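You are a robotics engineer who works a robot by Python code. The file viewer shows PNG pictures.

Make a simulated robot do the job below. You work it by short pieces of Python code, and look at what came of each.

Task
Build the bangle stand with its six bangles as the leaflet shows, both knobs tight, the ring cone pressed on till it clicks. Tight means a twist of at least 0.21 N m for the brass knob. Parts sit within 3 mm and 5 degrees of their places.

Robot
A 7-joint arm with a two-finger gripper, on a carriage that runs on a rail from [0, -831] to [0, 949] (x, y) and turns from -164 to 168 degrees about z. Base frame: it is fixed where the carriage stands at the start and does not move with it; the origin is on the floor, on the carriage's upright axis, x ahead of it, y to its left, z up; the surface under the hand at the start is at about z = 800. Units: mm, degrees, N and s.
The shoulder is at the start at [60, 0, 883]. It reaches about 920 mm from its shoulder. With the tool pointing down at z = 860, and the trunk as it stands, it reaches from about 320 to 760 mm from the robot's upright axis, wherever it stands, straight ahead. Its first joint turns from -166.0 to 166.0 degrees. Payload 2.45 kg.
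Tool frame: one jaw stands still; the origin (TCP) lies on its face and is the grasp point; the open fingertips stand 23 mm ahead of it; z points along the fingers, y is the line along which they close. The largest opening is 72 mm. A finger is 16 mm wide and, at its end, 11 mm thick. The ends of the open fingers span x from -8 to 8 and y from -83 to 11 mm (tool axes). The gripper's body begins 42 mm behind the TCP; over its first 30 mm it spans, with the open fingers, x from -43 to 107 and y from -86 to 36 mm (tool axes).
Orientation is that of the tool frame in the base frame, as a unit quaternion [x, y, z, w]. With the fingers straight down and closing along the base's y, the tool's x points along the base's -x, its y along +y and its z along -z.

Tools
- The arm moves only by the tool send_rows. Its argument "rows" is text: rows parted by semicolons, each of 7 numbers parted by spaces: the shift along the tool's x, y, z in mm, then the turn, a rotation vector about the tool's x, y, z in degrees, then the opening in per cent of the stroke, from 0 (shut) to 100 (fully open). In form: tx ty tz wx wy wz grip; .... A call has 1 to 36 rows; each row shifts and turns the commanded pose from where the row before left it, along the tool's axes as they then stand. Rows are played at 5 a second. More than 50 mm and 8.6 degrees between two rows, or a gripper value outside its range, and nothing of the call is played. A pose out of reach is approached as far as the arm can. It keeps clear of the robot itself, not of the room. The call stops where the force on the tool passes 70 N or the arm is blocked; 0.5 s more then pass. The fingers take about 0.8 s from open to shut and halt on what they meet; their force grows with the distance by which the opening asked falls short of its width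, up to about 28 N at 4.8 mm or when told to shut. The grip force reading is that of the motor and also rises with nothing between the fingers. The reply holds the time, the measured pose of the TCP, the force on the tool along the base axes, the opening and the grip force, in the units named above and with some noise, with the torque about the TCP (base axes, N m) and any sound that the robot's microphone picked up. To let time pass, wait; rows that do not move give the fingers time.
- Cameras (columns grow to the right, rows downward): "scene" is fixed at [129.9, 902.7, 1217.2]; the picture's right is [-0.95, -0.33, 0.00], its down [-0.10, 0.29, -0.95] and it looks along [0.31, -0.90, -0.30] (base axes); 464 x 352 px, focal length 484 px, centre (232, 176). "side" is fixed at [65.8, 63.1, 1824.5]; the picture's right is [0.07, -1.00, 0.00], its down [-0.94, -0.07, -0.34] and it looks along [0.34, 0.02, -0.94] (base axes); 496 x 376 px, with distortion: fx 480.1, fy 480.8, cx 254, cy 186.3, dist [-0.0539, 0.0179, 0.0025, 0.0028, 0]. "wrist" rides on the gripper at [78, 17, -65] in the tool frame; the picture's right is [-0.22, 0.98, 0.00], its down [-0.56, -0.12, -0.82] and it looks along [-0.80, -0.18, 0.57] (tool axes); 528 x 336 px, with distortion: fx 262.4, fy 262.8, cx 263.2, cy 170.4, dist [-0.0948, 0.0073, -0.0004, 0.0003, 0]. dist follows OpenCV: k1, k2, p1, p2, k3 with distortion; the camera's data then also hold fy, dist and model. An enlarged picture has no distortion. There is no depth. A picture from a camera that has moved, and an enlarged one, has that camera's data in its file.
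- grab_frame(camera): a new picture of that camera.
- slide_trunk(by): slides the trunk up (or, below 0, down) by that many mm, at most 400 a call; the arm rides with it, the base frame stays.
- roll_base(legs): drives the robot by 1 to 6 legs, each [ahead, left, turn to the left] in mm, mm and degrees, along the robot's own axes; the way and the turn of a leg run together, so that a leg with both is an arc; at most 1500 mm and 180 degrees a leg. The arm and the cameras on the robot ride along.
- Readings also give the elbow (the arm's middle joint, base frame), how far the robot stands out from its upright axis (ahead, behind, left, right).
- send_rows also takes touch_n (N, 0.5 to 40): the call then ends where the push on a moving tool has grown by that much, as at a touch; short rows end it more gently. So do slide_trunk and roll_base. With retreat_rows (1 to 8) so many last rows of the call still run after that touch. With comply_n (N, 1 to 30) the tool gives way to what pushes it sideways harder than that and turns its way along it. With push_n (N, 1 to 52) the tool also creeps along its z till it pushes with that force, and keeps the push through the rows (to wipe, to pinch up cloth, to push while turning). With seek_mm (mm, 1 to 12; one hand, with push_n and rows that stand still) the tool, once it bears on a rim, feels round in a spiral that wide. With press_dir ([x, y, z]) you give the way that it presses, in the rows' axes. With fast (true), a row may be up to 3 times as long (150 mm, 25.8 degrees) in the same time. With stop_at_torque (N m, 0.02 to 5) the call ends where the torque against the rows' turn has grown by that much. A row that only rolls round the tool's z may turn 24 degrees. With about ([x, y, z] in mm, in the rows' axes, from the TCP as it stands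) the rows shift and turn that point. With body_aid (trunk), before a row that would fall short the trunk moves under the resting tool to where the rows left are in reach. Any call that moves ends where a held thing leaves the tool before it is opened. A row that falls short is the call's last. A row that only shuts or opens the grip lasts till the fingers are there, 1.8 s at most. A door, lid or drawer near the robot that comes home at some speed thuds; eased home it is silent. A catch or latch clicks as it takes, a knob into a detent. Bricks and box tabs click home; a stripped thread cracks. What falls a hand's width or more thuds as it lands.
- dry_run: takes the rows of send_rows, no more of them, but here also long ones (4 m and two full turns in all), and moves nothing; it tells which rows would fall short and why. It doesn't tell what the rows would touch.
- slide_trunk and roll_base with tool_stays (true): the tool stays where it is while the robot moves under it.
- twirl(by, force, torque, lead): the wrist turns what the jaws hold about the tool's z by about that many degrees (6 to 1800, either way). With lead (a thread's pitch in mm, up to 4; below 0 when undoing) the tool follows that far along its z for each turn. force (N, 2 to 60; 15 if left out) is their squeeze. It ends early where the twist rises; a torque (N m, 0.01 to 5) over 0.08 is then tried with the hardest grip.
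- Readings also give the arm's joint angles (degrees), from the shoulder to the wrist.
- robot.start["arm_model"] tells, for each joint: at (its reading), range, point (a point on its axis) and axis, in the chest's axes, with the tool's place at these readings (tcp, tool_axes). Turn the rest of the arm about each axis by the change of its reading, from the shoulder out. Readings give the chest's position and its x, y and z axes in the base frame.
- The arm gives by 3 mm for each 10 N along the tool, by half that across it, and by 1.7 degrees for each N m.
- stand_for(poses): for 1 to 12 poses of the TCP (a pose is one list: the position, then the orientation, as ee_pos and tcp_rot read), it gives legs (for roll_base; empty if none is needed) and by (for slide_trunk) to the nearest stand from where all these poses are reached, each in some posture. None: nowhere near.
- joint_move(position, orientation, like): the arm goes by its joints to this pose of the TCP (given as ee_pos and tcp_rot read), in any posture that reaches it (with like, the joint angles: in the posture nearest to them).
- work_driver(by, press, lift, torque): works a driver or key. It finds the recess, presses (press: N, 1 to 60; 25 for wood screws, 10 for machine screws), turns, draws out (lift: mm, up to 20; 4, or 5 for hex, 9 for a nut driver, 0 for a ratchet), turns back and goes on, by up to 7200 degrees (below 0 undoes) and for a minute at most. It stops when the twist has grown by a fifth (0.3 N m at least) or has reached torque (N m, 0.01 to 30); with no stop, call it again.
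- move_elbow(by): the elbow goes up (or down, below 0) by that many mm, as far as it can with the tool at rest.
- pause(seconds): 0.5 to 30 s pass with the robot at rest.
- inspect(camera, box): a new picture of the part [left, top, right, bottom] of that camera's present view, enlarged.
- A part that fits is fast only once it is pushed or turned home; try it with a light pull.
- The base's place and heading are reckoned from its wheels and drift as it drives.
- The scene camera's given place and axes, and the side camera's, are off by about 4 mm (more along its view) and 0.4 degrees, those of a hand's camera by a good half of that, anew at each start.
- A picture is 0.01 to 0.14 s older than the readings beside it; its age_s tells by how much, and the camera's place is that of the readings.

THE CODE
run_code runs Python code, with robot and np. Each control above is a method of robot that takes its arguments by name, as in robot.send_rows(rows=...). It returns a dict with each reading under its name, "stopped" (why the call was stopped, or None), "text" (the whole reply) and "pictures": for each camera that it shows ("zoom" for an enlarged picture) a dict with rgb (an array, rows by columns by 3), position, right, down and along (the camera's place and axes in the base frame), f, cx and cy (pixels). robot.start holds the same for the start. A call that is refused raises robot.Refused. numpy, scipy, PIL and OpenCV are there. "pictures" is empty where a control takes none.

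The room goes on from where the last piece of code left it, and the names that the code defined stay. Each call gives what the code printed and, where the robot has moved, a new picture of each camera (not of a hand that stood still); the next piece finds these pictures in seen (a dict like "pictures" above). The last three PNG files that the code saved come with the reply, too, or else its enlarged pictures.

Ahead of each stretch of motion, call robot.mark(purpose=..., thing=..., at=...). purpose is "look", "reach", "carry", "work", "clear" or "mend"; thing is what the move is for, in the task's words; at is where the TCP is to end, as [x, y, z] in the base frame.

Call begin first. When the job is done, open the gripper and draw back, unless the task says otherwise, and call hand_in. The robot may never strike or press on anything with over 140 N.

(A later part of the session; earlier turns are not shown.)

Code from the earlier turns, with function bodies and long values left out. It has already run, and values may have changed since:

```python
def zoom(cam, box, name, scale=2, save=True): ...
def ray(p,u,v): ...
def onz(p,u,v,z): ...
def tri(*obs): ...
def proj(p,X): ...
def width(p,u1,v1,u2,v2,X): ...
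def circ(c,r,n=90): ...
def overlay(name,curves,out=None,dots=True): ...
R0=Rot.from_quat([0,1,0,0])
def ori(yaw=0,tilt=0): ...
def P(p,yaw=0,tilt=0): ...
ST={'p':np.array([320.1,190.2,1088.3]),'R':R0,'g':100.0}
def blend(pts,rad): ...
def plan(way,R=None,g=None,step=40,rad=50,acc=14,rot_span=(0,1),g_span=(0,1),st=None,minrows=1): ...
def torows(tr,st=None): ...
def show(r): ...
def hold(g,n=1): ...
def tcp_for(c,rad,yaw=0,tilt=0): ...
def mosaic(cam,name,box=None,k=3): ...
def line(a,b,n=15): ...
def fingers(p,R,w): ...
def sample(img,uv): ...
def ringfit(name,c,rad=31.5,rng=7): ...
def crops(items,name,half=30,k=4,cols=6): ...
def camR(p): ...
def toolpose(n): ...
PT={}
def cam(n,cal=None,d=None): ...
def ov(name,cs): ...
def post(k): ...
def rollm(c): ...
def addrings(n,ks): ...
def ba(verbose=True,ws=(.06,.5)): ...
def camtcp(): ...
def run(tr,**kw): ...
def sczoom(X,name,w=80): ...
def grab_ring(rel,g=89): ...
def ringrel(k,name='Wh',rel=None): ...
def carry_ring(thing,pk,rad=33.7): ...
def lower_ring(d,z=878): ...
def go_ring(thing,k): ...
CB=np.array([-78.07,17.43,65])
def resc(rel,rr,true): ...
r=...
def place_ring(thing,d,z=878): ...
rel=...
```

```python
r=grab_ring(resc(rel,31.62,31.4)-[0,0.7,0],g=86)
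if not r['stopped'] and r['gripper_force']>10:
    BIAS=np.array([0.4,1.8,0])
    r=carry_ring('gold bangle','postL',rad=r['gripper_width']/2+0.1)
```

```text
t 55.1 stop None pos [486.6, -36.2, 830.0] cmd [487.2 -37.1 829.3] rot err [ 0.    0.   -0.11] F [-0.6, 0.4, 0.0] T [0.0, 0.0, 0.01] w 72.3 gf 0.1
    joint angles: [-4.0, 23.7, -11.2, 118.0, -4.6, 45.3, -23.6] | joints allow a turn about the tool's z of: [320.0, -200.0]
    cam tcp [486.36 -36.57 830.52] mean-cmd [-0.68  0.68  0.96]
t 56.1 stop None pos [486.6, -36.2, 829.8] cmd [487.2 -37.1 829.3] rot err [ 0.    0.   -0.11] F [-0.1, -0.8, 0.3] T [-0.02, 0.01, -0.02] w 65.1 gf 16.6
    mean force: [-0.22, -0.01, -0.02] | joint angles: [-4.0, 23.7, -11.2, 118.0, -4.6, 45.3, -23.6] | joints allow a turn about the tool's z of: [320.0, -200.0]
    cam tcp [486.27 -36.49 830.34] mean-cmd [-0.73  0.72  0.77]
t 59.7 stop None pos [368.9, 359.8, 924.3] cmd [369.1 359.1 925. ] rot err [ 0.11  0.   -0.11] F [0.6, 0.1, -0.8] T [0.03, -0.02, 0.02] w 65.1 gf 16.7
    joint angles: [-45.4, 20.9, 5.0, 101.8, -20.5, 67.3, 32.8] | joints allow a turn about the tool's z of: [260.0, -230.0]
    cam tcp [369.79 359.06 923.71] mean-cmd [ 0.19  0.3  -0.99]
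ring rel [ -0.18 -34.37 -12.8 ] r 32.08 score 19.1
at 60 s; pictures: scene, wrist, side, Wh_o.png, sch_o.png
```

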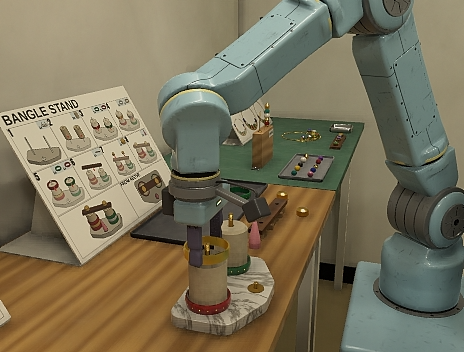

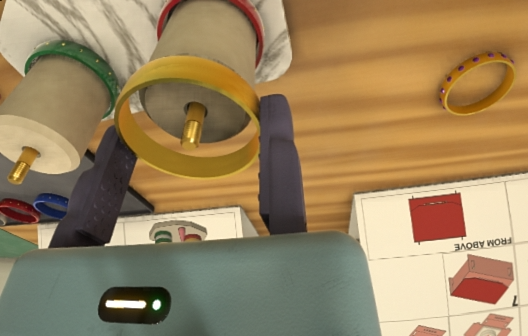

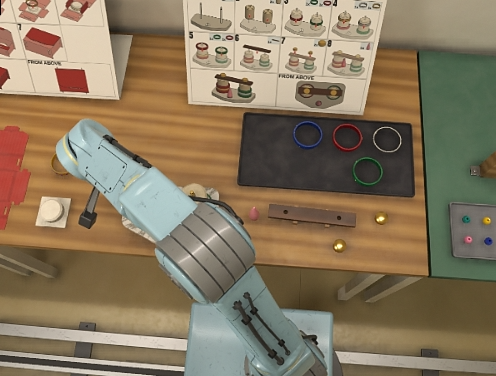

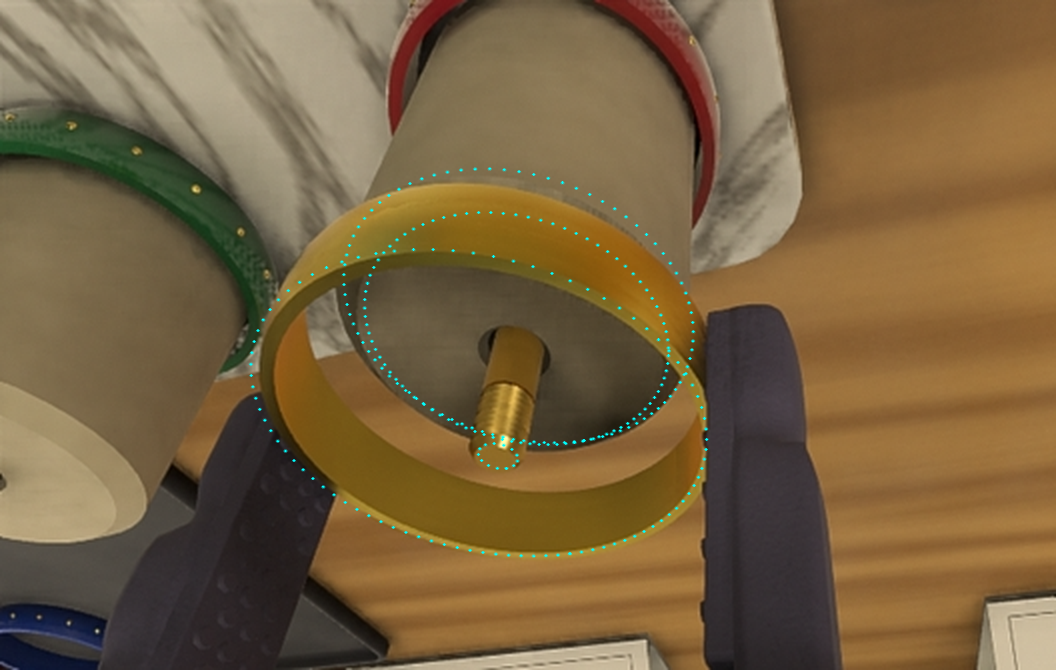

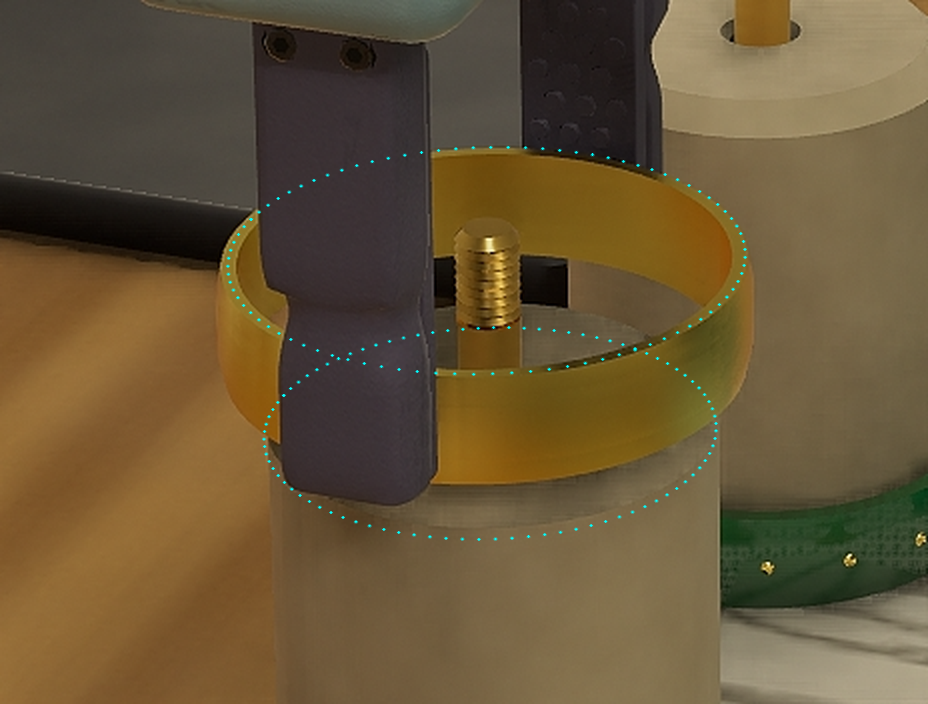

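```python
def go_ring(thing,k):
    p=ST['p'].copy(); c=PT[k]; t=np.array([c[0],c[1]+35.7,829.3])+np.array([-0.7,0,0])
    tr=plan([[p[0],p[1],972],t+[-15,55,130],t+[0,0,75],t+[0,0,21]],rad=[40,70,35],g=100,step=46)
    robot.mark(purpose='reach',thing=thing,at=t.tolist())
    r=run(tr)
    cc,tp,rr=ringrel(k)
    ov('Wh',[circ(cc,rr),circ(cc+[0,0,-14],30)]+fingers(tp,R0,72))
    return cc-tp,rr
if place_ring('gold bangle',[-0.3,-0.2]):
    rel,rr=go_ring('silver bangle','Si')
zoom('scene',[160,205,290,335],'a')
```

```text
t 62.1 stop None pos [369.3, 358.4, 879.0] cmd [368.8 358.9 878. ] rot err [ 0.11  0.   -0.11] F [-0.1, 0.3, -0.9] T [0.01, -0.01, 0.02] w 65.1 gf 16.6
    joint angles: [-45.5, 24.0, 4.9, 105.9, -18.2, 58.6, 36.0] | joints allow a turn about the tool's z of: [260.0, -240.0]
    cam tcp [368.83 358.48 877.53] mean-cmd [ 0.22 -0.48  0.27]
t 63.1 stop None pos [367.7, 359.9, 877.4] cmd [368.8 360.4 878. ] rot err [ 0.11  0.   -0.11] F [-0.1, -0.3, -0.5] T [-0.01, 0.03, -0.02] w 72.0 gf 0.1
    joint angles: [-45.7, 24.1, 4.9, 105.7, -18.3, 58.6, 36.2] | joints allow a turn about the tool's z of: [260.0, -240.0]
    cam tcp [369.14 359.39 877.34] mean-cmd [-0.43 -0.78 -0.63]
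t 67.3 stop None pos [567.7, -173.5, 850.4] cmd [ 569.9 -174.2  850.3] rot err [ 0.11  0.   -0.11] F [1.0, -0.6, 0.6] T [0.02, -0.02, 0.0] w 72.0 gf 0.0
    joint angles: [10.1, 34.3, -13.0, 93.8, -7.5, 62.0, -43.2] | joints allow a turn about the tool's z of: [320.0, -160.0]
    cam tcp [ 569.4  -174.02  848.89] mean-cmd [-1.3   0.44 -0.65]
ring rel [  0.76 -36.47 -33.7 ] r 31.51 score 142.2
at 67 s; pictures: scene, wrist, side, Wh_o.png, a.png
```

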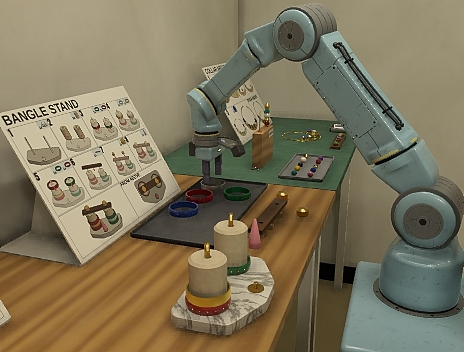

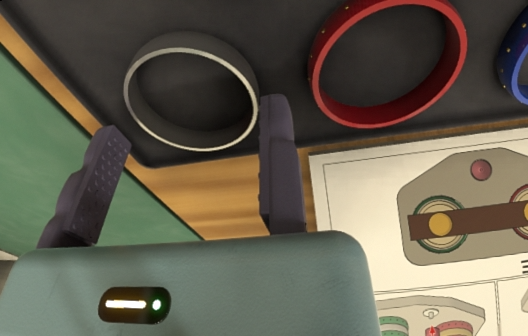

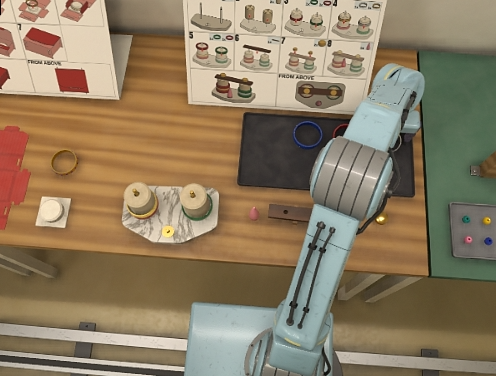

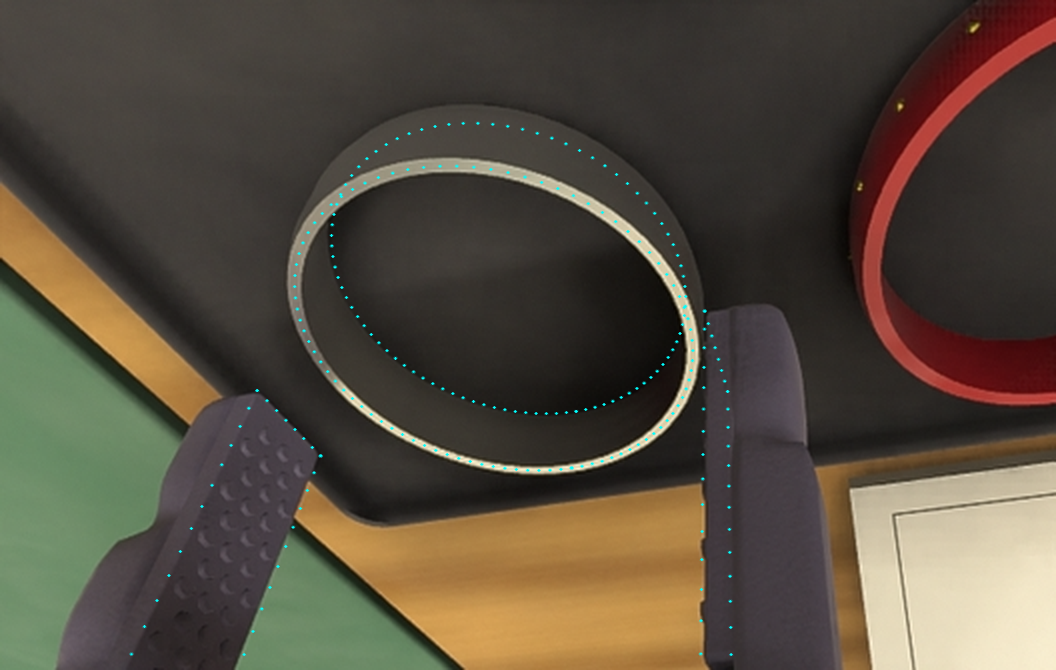

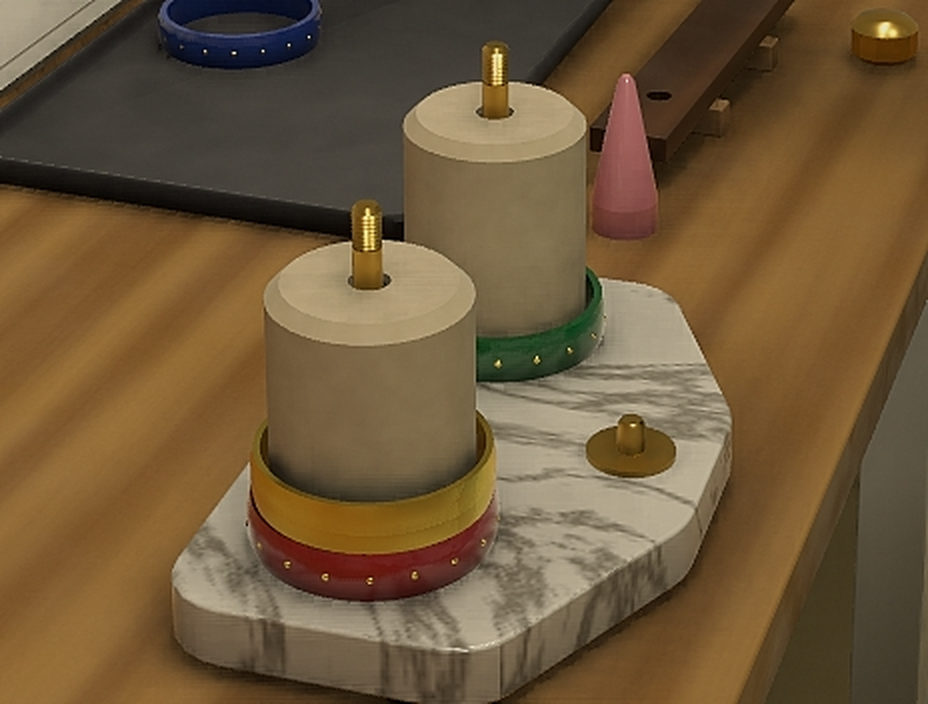

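```python
zoom('side',[118,170,222,250],'sd_st',save=False)
ov('sd_st',[circ([*PT[k][:2],825.5],34) for k in('postL','postR')]+[circ([*PT['postL'][:2],846.5],31.4)])
r=grab_ring(resc(rel,rr,31.4)-[0,0.7,0],g=86)
if not r['stopped'] and r['gripper_force']>10:
    BIAS=np.array([0.4,1.3,0])
    r=carry_ring('silver bangle','postR',rad=r['gripper_width']/2+0.1)
```

```text
t 68.5 stop None pos [569.3, -177.1, 829.8] cmd [ 570.3 -175.5  829.3] rot err [ 0.11  0.   -0.11] F [0.7, -0.1, -0.2] T [-0.01, 0.01, -0.05] w 72.0 gf 0.2
    joint angles: [10.6, 36.1, -12.6, 94.7, -6.1, 58.9, -42.7] | joints allow a turn about the tool's z of: [320.0, -170.0]
    cam tcp [ 569.48 -175.27  828.43] mean-cmd [-0.95 -0.7  -0.18]
t 69.3 stop None pos [569.2, -177.2, 830.0] cmd [ 570.3 -175.5  829.3] rot err [ 0.11  0.   -0.11] F [0.1, 0.3, 0.0] T [0.03, -0.01, -0.01] w 64.8 gf 18.3
    mean force: [-0.03, -0.26, 0.54] | joint angles: [10.6, 36.0, -12.6, 94.7, -6.0, 58.9, -42.7] | joints allow a turn about the tool's z of: [320.0, -170.0]
    cam tcp [ 569.31 -175.38  828.67] mean-cmd [-1.08 -0.81  0.04]
t 73.2 stop None pos [374.2, 242.5, 925.8] cmd [374.3 243.5 925. ] rot err [ 0.11  0.   -0.11] F [-0.2, 0.0, -0.8] T [0.0, 0.0, 0.01] w 64.8 gf 18.0
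    joint angles: [-35.8, 11.2, 2.3, 116.2, -17.0, 61.5, 21.8] | joints allow a turn about the tool's z of: [160.0, -200.0]
    cam tcp [374.77 244.18 924.45] mean-cmd [ 0.19 -0.11  0.13]
ring rel [  0.88 -33.04 -12.8 ] r 30.58 score 30.4
at 73 s; pictures: scene, wrist, side, sd_st_o.png, Wh_o.png, sch_o.png
```

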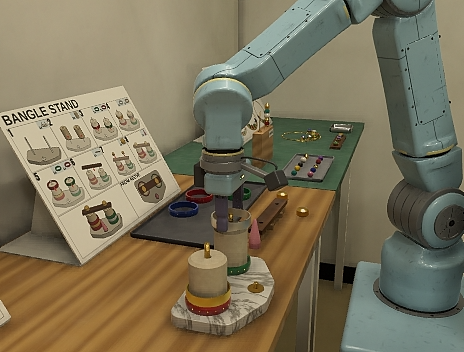

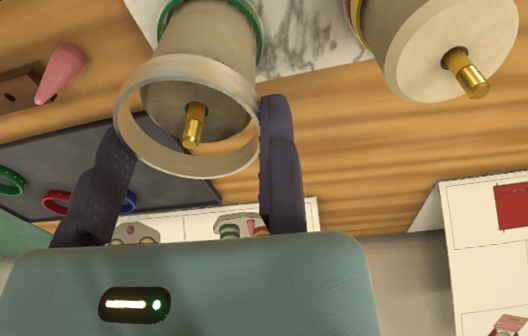

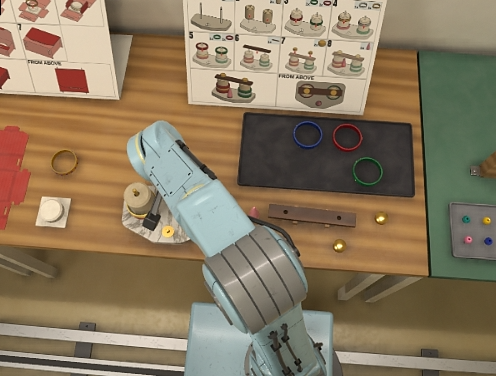

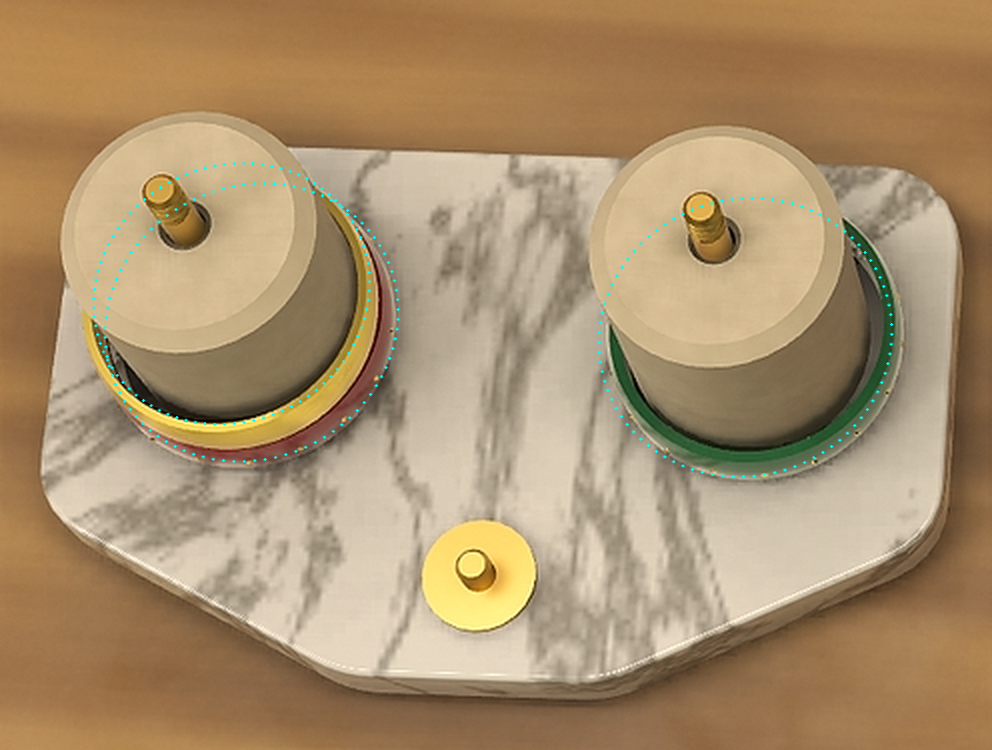

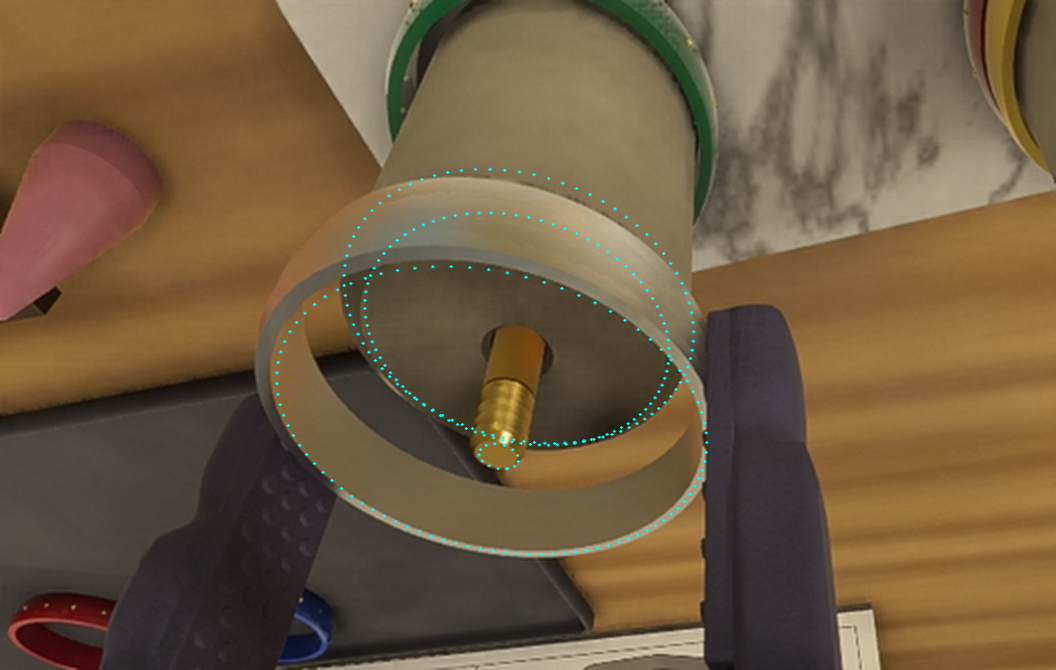

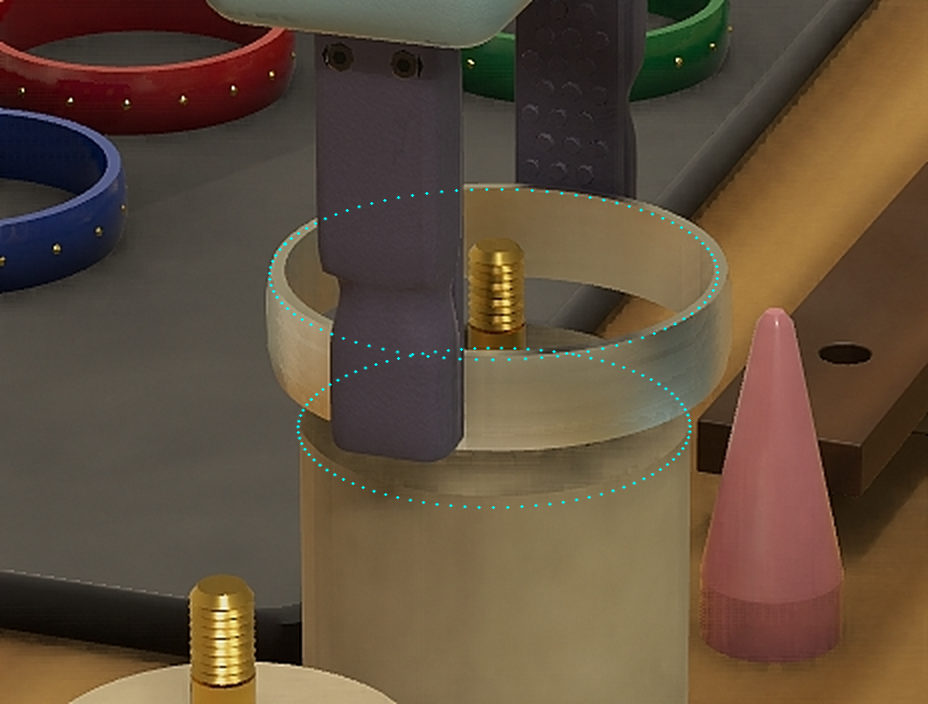

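```python
if place_ring('silver bangle',[0.5,0.1]):
    rel,rr=go_ring('red bangle','R2')
zoom('scene',[160,205,290,335],'a')
zoom('side',[118,170,222,250],'sd_st',save=False)
ov('sd_st',[circ([*PT[k][:2],825.5],34) for k in('postL','postR')]+[circ([*PT[k][:2],846.5],31.4) for k in('postL','postR')])
```

```text
t 75.6 stop None pos [374.2, 244.1, 878.1] cmd [374.8 243.6 878. ] rot err [ 0.11  0.   -0.11] F [0.3, -0.8, -0.3] T [0.04, 0.01, 0.01] w 64.8 gf 18.3
    joint angles: [-35.8, 15.2, 2.3, 120.4, -14.4, 51.7, 25.0] | joints allow a turn about the tool's z of: [280.0, -240.0]
    cam tcp [374.18 243.71 877.66] mean-cmd [-0.6   0.35 -0.12]
t 76.3 stop None pos [374.3, 245.3, 876.3] cmd [374.8 245.1 878. ] rot err [ 0.11  0.   -0.11] F [-0.3, 0.9, -0.2] T [0.06, 0.03, 0.02] w 72.2 gf 0.0
    joint angles: [-35.9, 15.2, 2.3, 120.4, -14.4, 51.7, 25.2] | joints allow a turn about the tool's z of: [280.0, -240.0]
    cam tcp [373.28 244.89 877.98] mean-cmd [-1.    0.04 -0.86]
t 79.8 stop None pos [569.2, -82.0, 851.0] cmd [569.5 -82.4 850.3] rot err [ 0.11  0.   -0.11] F [0.8, -0.4, -0.2] T [0.02, 0.04, 0.0] w 72.2 gf 0.0
    joint angles: [0.7, 31.5, -12.0, 98.9, -7.5, 58.9, -32.0] | joints allow a turn about the tool's z of: [310.0, -180.0]
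    cam tcp [568.97 -80.84 850.03] mean-cmd [-0.42  0.95  0.21]
ring rel [  0.12 -35.43 -33.66] r 31.62 score 109.3
at 80 s; pictures: scene, wrist, side, Wh_o.png, a.png, sd_st_o.png
```

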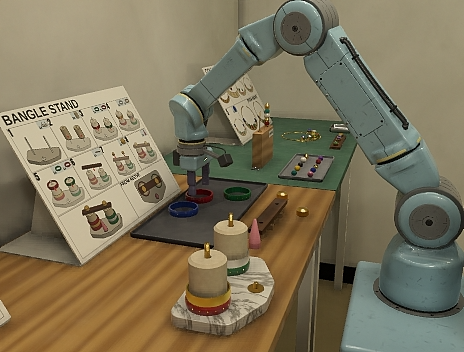

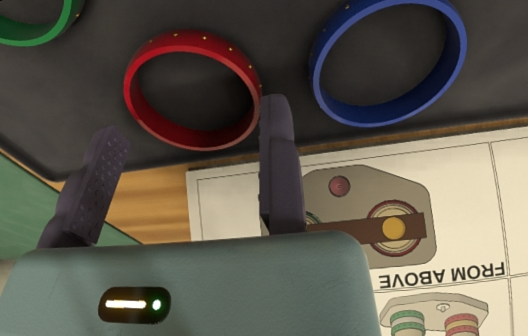

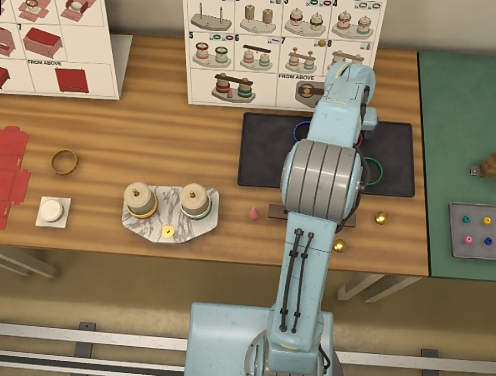

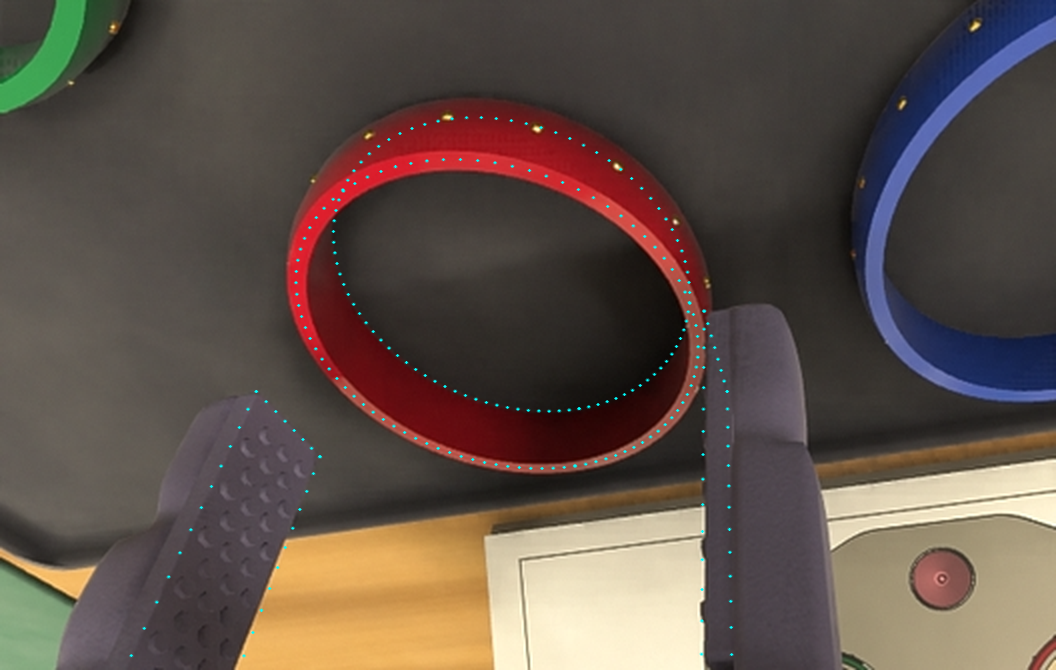

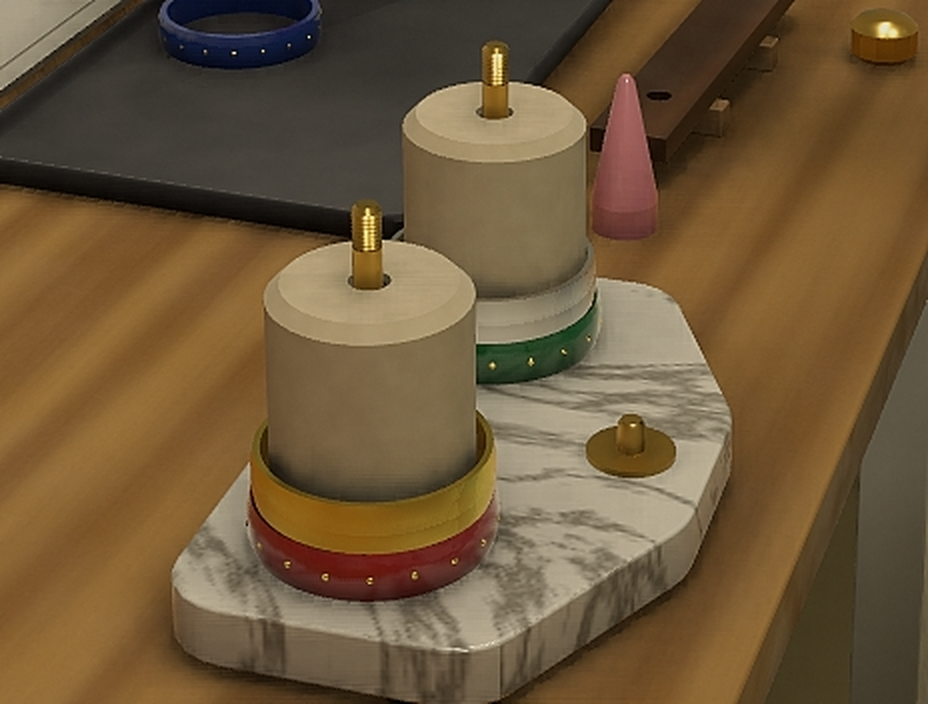

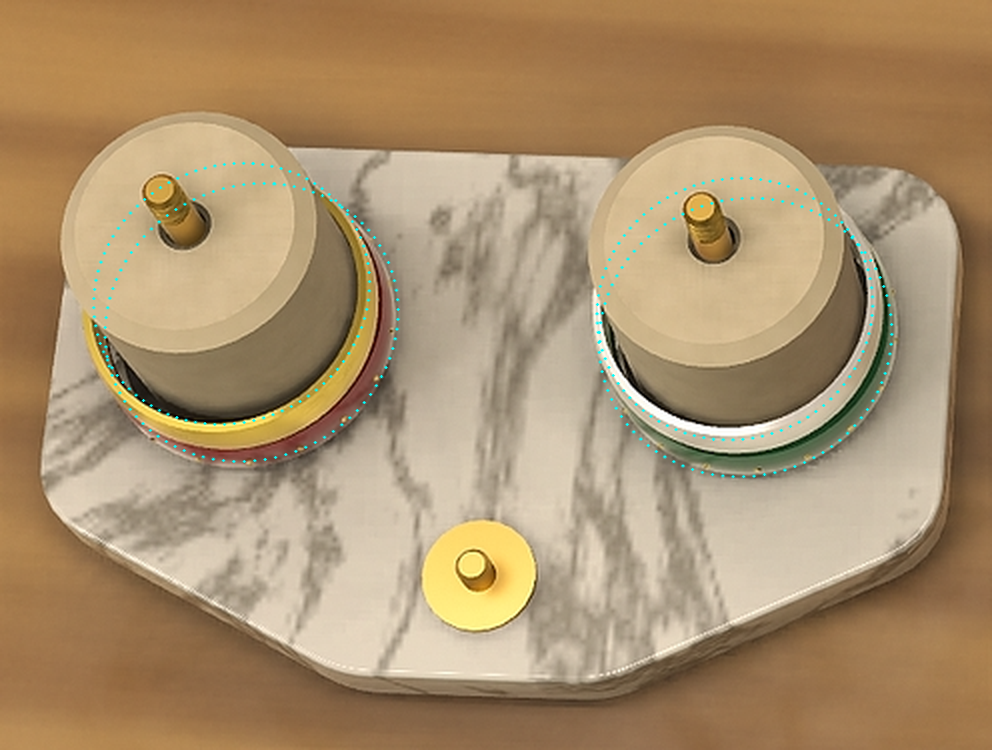

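```python
r=grab_ring(resc(rel,rr,31.75))
if not r['stopped'] and r['gripper_force']>10:
    BIAS=np.array([0.4,1.8,0])
    r=carry_ring('red bangle','postL',rad=r['gripper_width']/2+0.1)
```

```text
t 81.0 stop None pos [568.2, -82.3, 830.1] cmd [569.9 -82.3 829.3] rot err [ 0.11  0.   -0.11] F [0.0, -0.2, -0.6] T [0.0, -0.02, 0.0] w 72.2 gf 0.0
    joint angles: [1.0, 33.3, -11.6, 100.1, -6.0, 55.5, -31.3] | joints allow a turn about the tool's z of: [310.0, -180.0]
    cam tcp [568.8  -81.74 829.48] mean-cmd [-1.44  0.29  0.49]
t 81.8 stop None pos [568.9, -83.2, 829.5] cmd [569.9 -82.3 829.3] rot err [ 0.11  0.   -0.11] F [0.7, 0.2, 1.9] T [0.0, 0.04, 0.04] w 67.0 gf 17.7
    mean force: [0.21, 0.19, 1.13] | joint angles: [1.1, 33.3, -11.6, 100.0, -6.0, 55.5, -31.4] | joints allow a turn about the tool's z of: [310.0, -180.0]
    cam tcp [569.3  -82.66 829.77] mean-cmd [-0.84 -0.62  0.34]
t 85.8 stop None pos [369.4, 359.4, 925.1] cmd [369.1 360.1 925. ] rot err [ 0.11  0.   -0.11] F [0.6, -0.7, 0.0] T [0.02, -0.01, -0.01] w 67.0 gf 17.7
    joint angles: [-47.8, 20.9, 1.9, 101.7, -19.1, 67.2, 31.7] | joints allow a turn about the tool's z of: [260.0, -230.0]
    cam tcp [368.72 361.15 924.87] mean-cmd [-0.09  0.2  -0.02]
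ring rel [ -1.17 -35.46 -12.8 ] r 31.65 score 13.9
at 86 s; pictures: scene, wrist, side, Wh_o.png, sch_o.png
```

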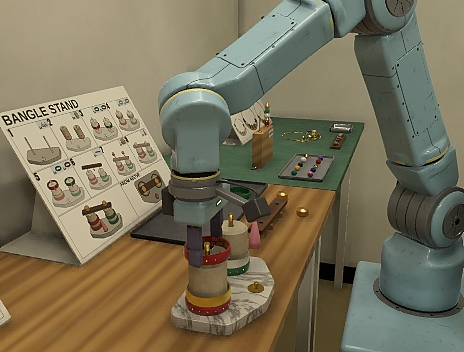

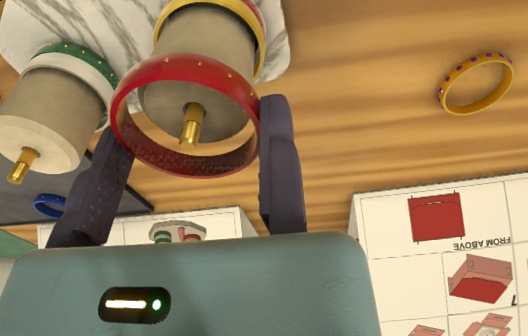

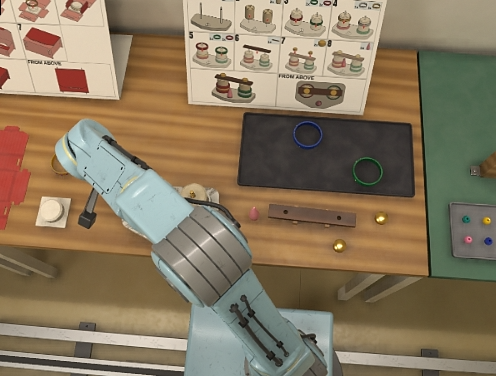

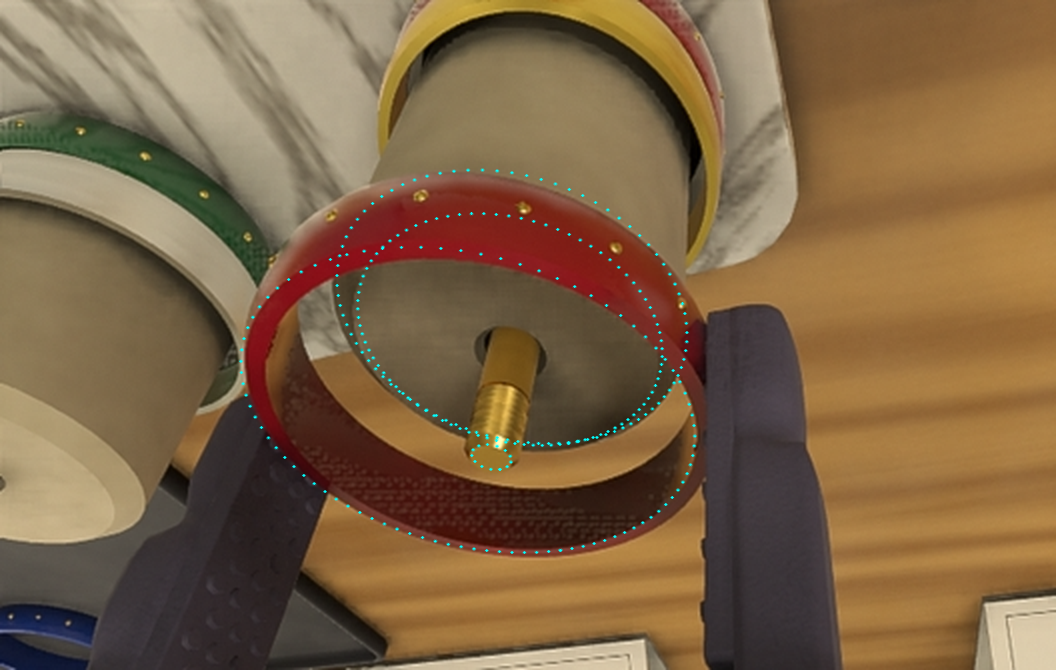

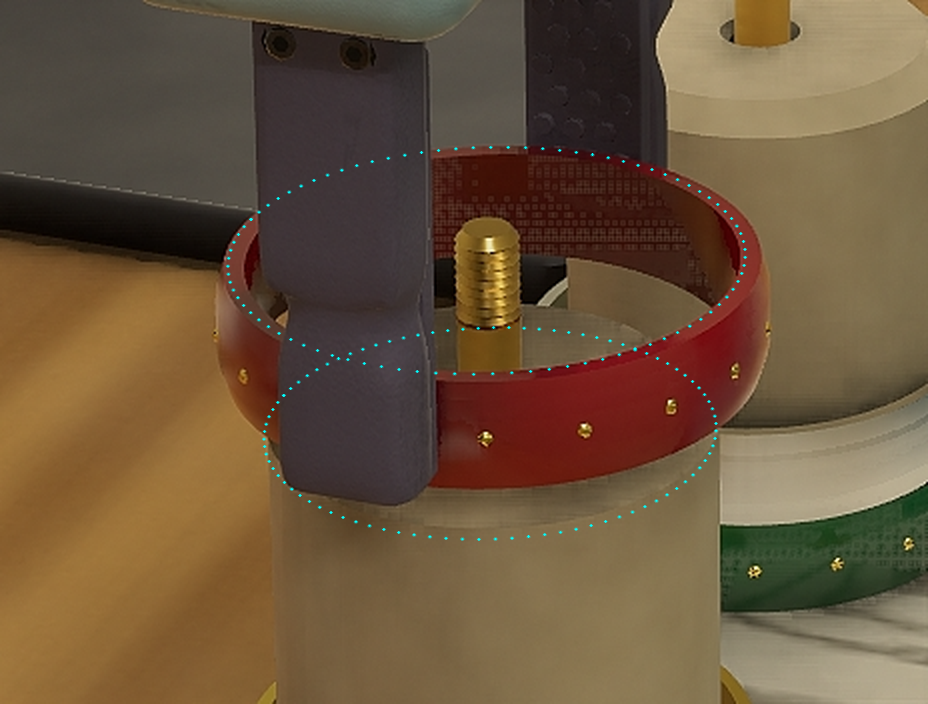

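```python
if place_ring('red bangle',[0.1,0.3]):
    rel,rr=go_ring('green bangle','G2')
zoom('scene',[160,205,290,335],'a')
```

```text
t 88.0 stop None pos [367.1, 360.2, 878.5] cmd [369.2 360.4 878. ] rot err [ 0.11  0.   -0.11] F [0.0, -0.1, -0.2] T [0.01, 0.01, -0.02] w 67.0 gf 17.7
    joint angles: [-49.7, 24.0, -0.3, 105.8, -15.3, 58.5, 33.6] | joints allow a turn about the tool's z of: [260.0, -240.0]
    cam tcp [368.6  359.89 878.19] mean-cmd [-1.4  -0.33  0.35]
t 88.9 stop None pos [367.6, 362.4, 878.6] cmd [369.2 361.9 878. ] rot err [ 0.11  0.   -0.11] F [0.6, 0.5, -0.8] T [-0.02, 0.04, 0.01] w 72.0 gf 0.1
    joint angles: [-49.7, 24.1, -0.3, 105.5, -15.4, 58.7, 33.6] | joints allow a turn about the tool's z of: [260.0, -240.0]
    cam tcp [366.6  361.44 876.95] mean-cmd [-2.15  0.04 -0.22]
t 93.0 stop None pos [485.9, -129.3, 848.8] cmd [ 487.6 -128.6  850.3] rot err [0.11 0.   0.  ] F [0.4, -0.3, -0.4] T [0.0, -0.01, -0.02] w 72.0 gf 0.1
    joint angles: [0.7, 24.5, -20.7, 113.4, -1.3, 51.6, -42.2] | joints allow a turn about the tool's z of: [330.0, -180.0]
    cam tcp [ 486.99 -129.74  850.01] mean-cmd [-1.16 -0.95 -0.9 ]
ring rel [  0.49 -35.03 -33.68] r 31.9 score 80.6
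at 93 s; pictures: scene, wrist, side, Wh_o.png, a.png
```

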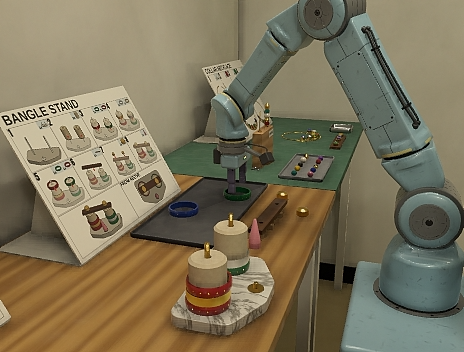

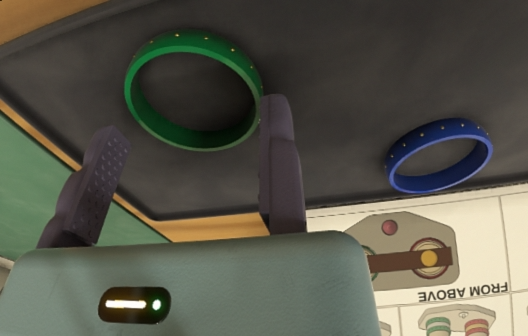

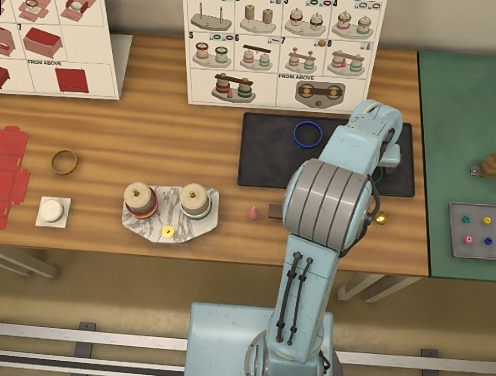

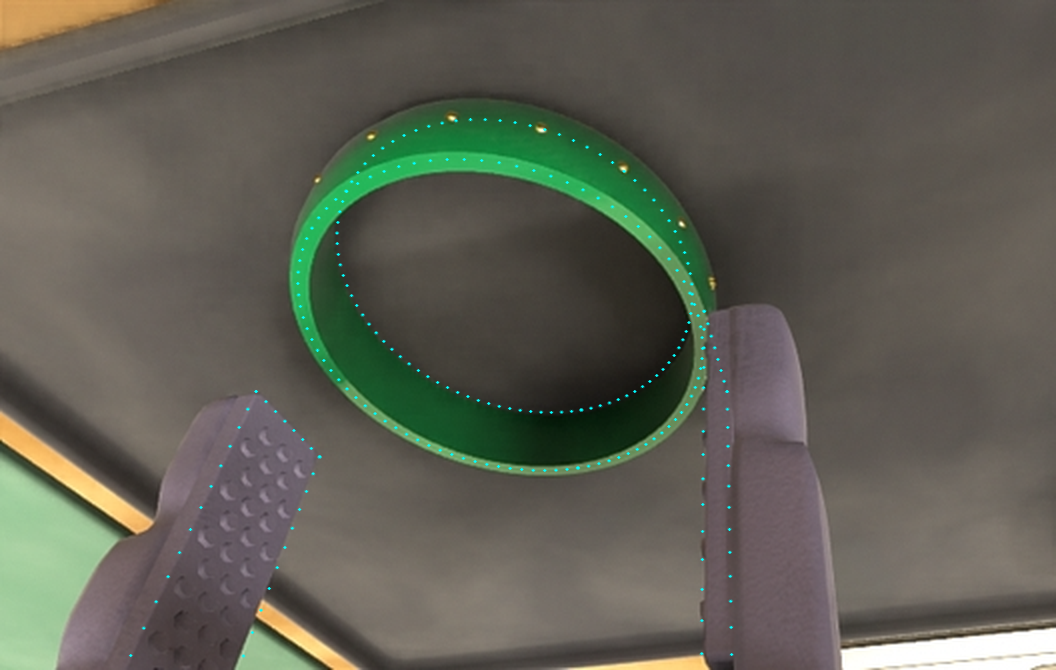

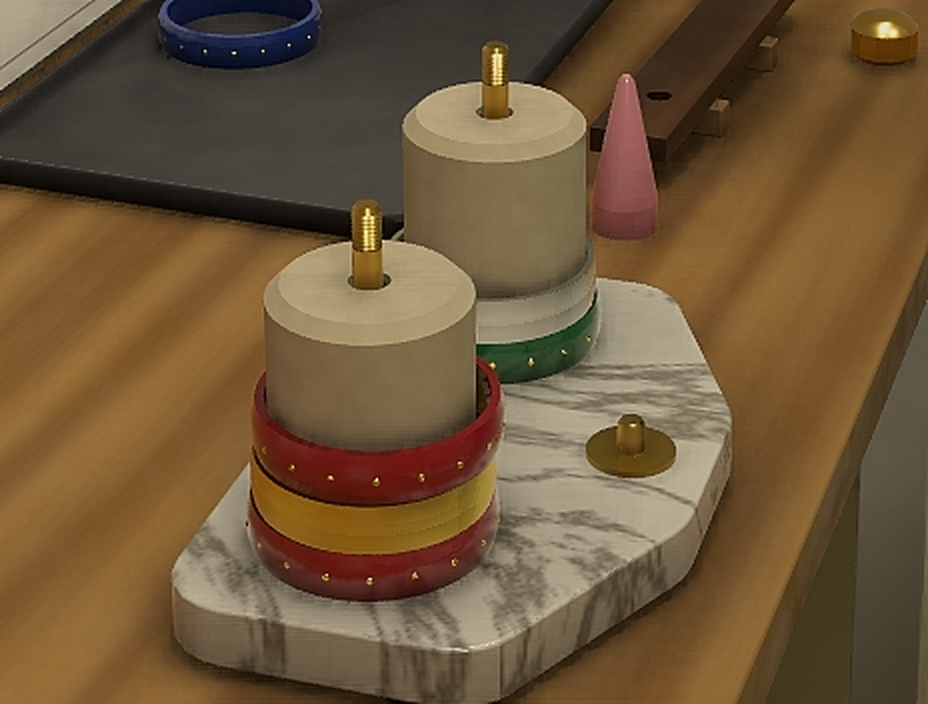

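```python
zoom('side',[118,170,222,250],'sd_st',save=False)
ov('sd_st',[circ([*PT[k][:2],825.5],34) for k in('postL','postR')]+[circ([*PT['postL'][:2],860.5],31.75)])
r=grab_ring(resc(rel,rr,31.75))
if not r['stopped'] and r['gripper_force']>10:
    BIAS=np.array([0.8,1.3,0])
    r=carry_ring('green bangle','postR',rad=r['gripper_width']/2+0.1)
```

```text
t 94.2 stop None pos [486.8, -127.6, 828.8] cmd [ 487.7 -127.6  829.3] rot err [ 0.11  0.   -0.11] F [0.6, 0.0, 0.6] T [0.01, -0.01, 0.0] w 72.0 gf 0.1
    joint angles: [1.3, 26.4, -19.8, 114.7, 1.0, 47.8, -41.9] | joints allow a turn about the tool's z of: [330.0, -180.0]
    cam tcp [ 487.15 -127.16  827.76] mean-cmd [-0.74  0.27 -1.02]
t 95.0 stop None pos [486.7, -127.6, 828.7] cmd [ 487.7 -127.6  829.3] rot err [ 0.11  0.   -0.11] F [0.1, -1.2, -0.3] T [0.02, 0.0, -0.04] w 66.8 gf 18.2
    mean force: [0.11, -0.29, 0.05] | joint angles: [1.3, 26.4, -19.8, 114.7, 1.0, 47.8, -41.9] | joints allow a turn about the tool's z of: [330.0, -180.0]
    cam tcp [ 487.14 -127.05  827.75] mean-cmd [-0.79  0.33 -1.08]
t 98.4 stop None pos [374.9, 243.5, 924.7] cmd [374.7 244.5 925. ] rot err [ 0.11  0.   -0.11] F [-0.5, -0.3, -0.1] T [0.02, 0.01, -0.05] w 66.8 gf 18.4
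    joint angles: [-40.1, 11.3, -2.8, 116.3, -15.6, 61.2, 20.4] | joints allow a turn about the tool's z of: [160.0, -200.0]
    cam tcp [374.99 243.22 924.54] mean-cmd [ 0.25 -1.09 -0.38]
ring rel [  3.04 -32.97 -12.8 ] r 32.25 score 15.6
at 98 s; pictures: scene, wrist, side, sd_st_o.png, Wh_o.png, sch_o.png
```

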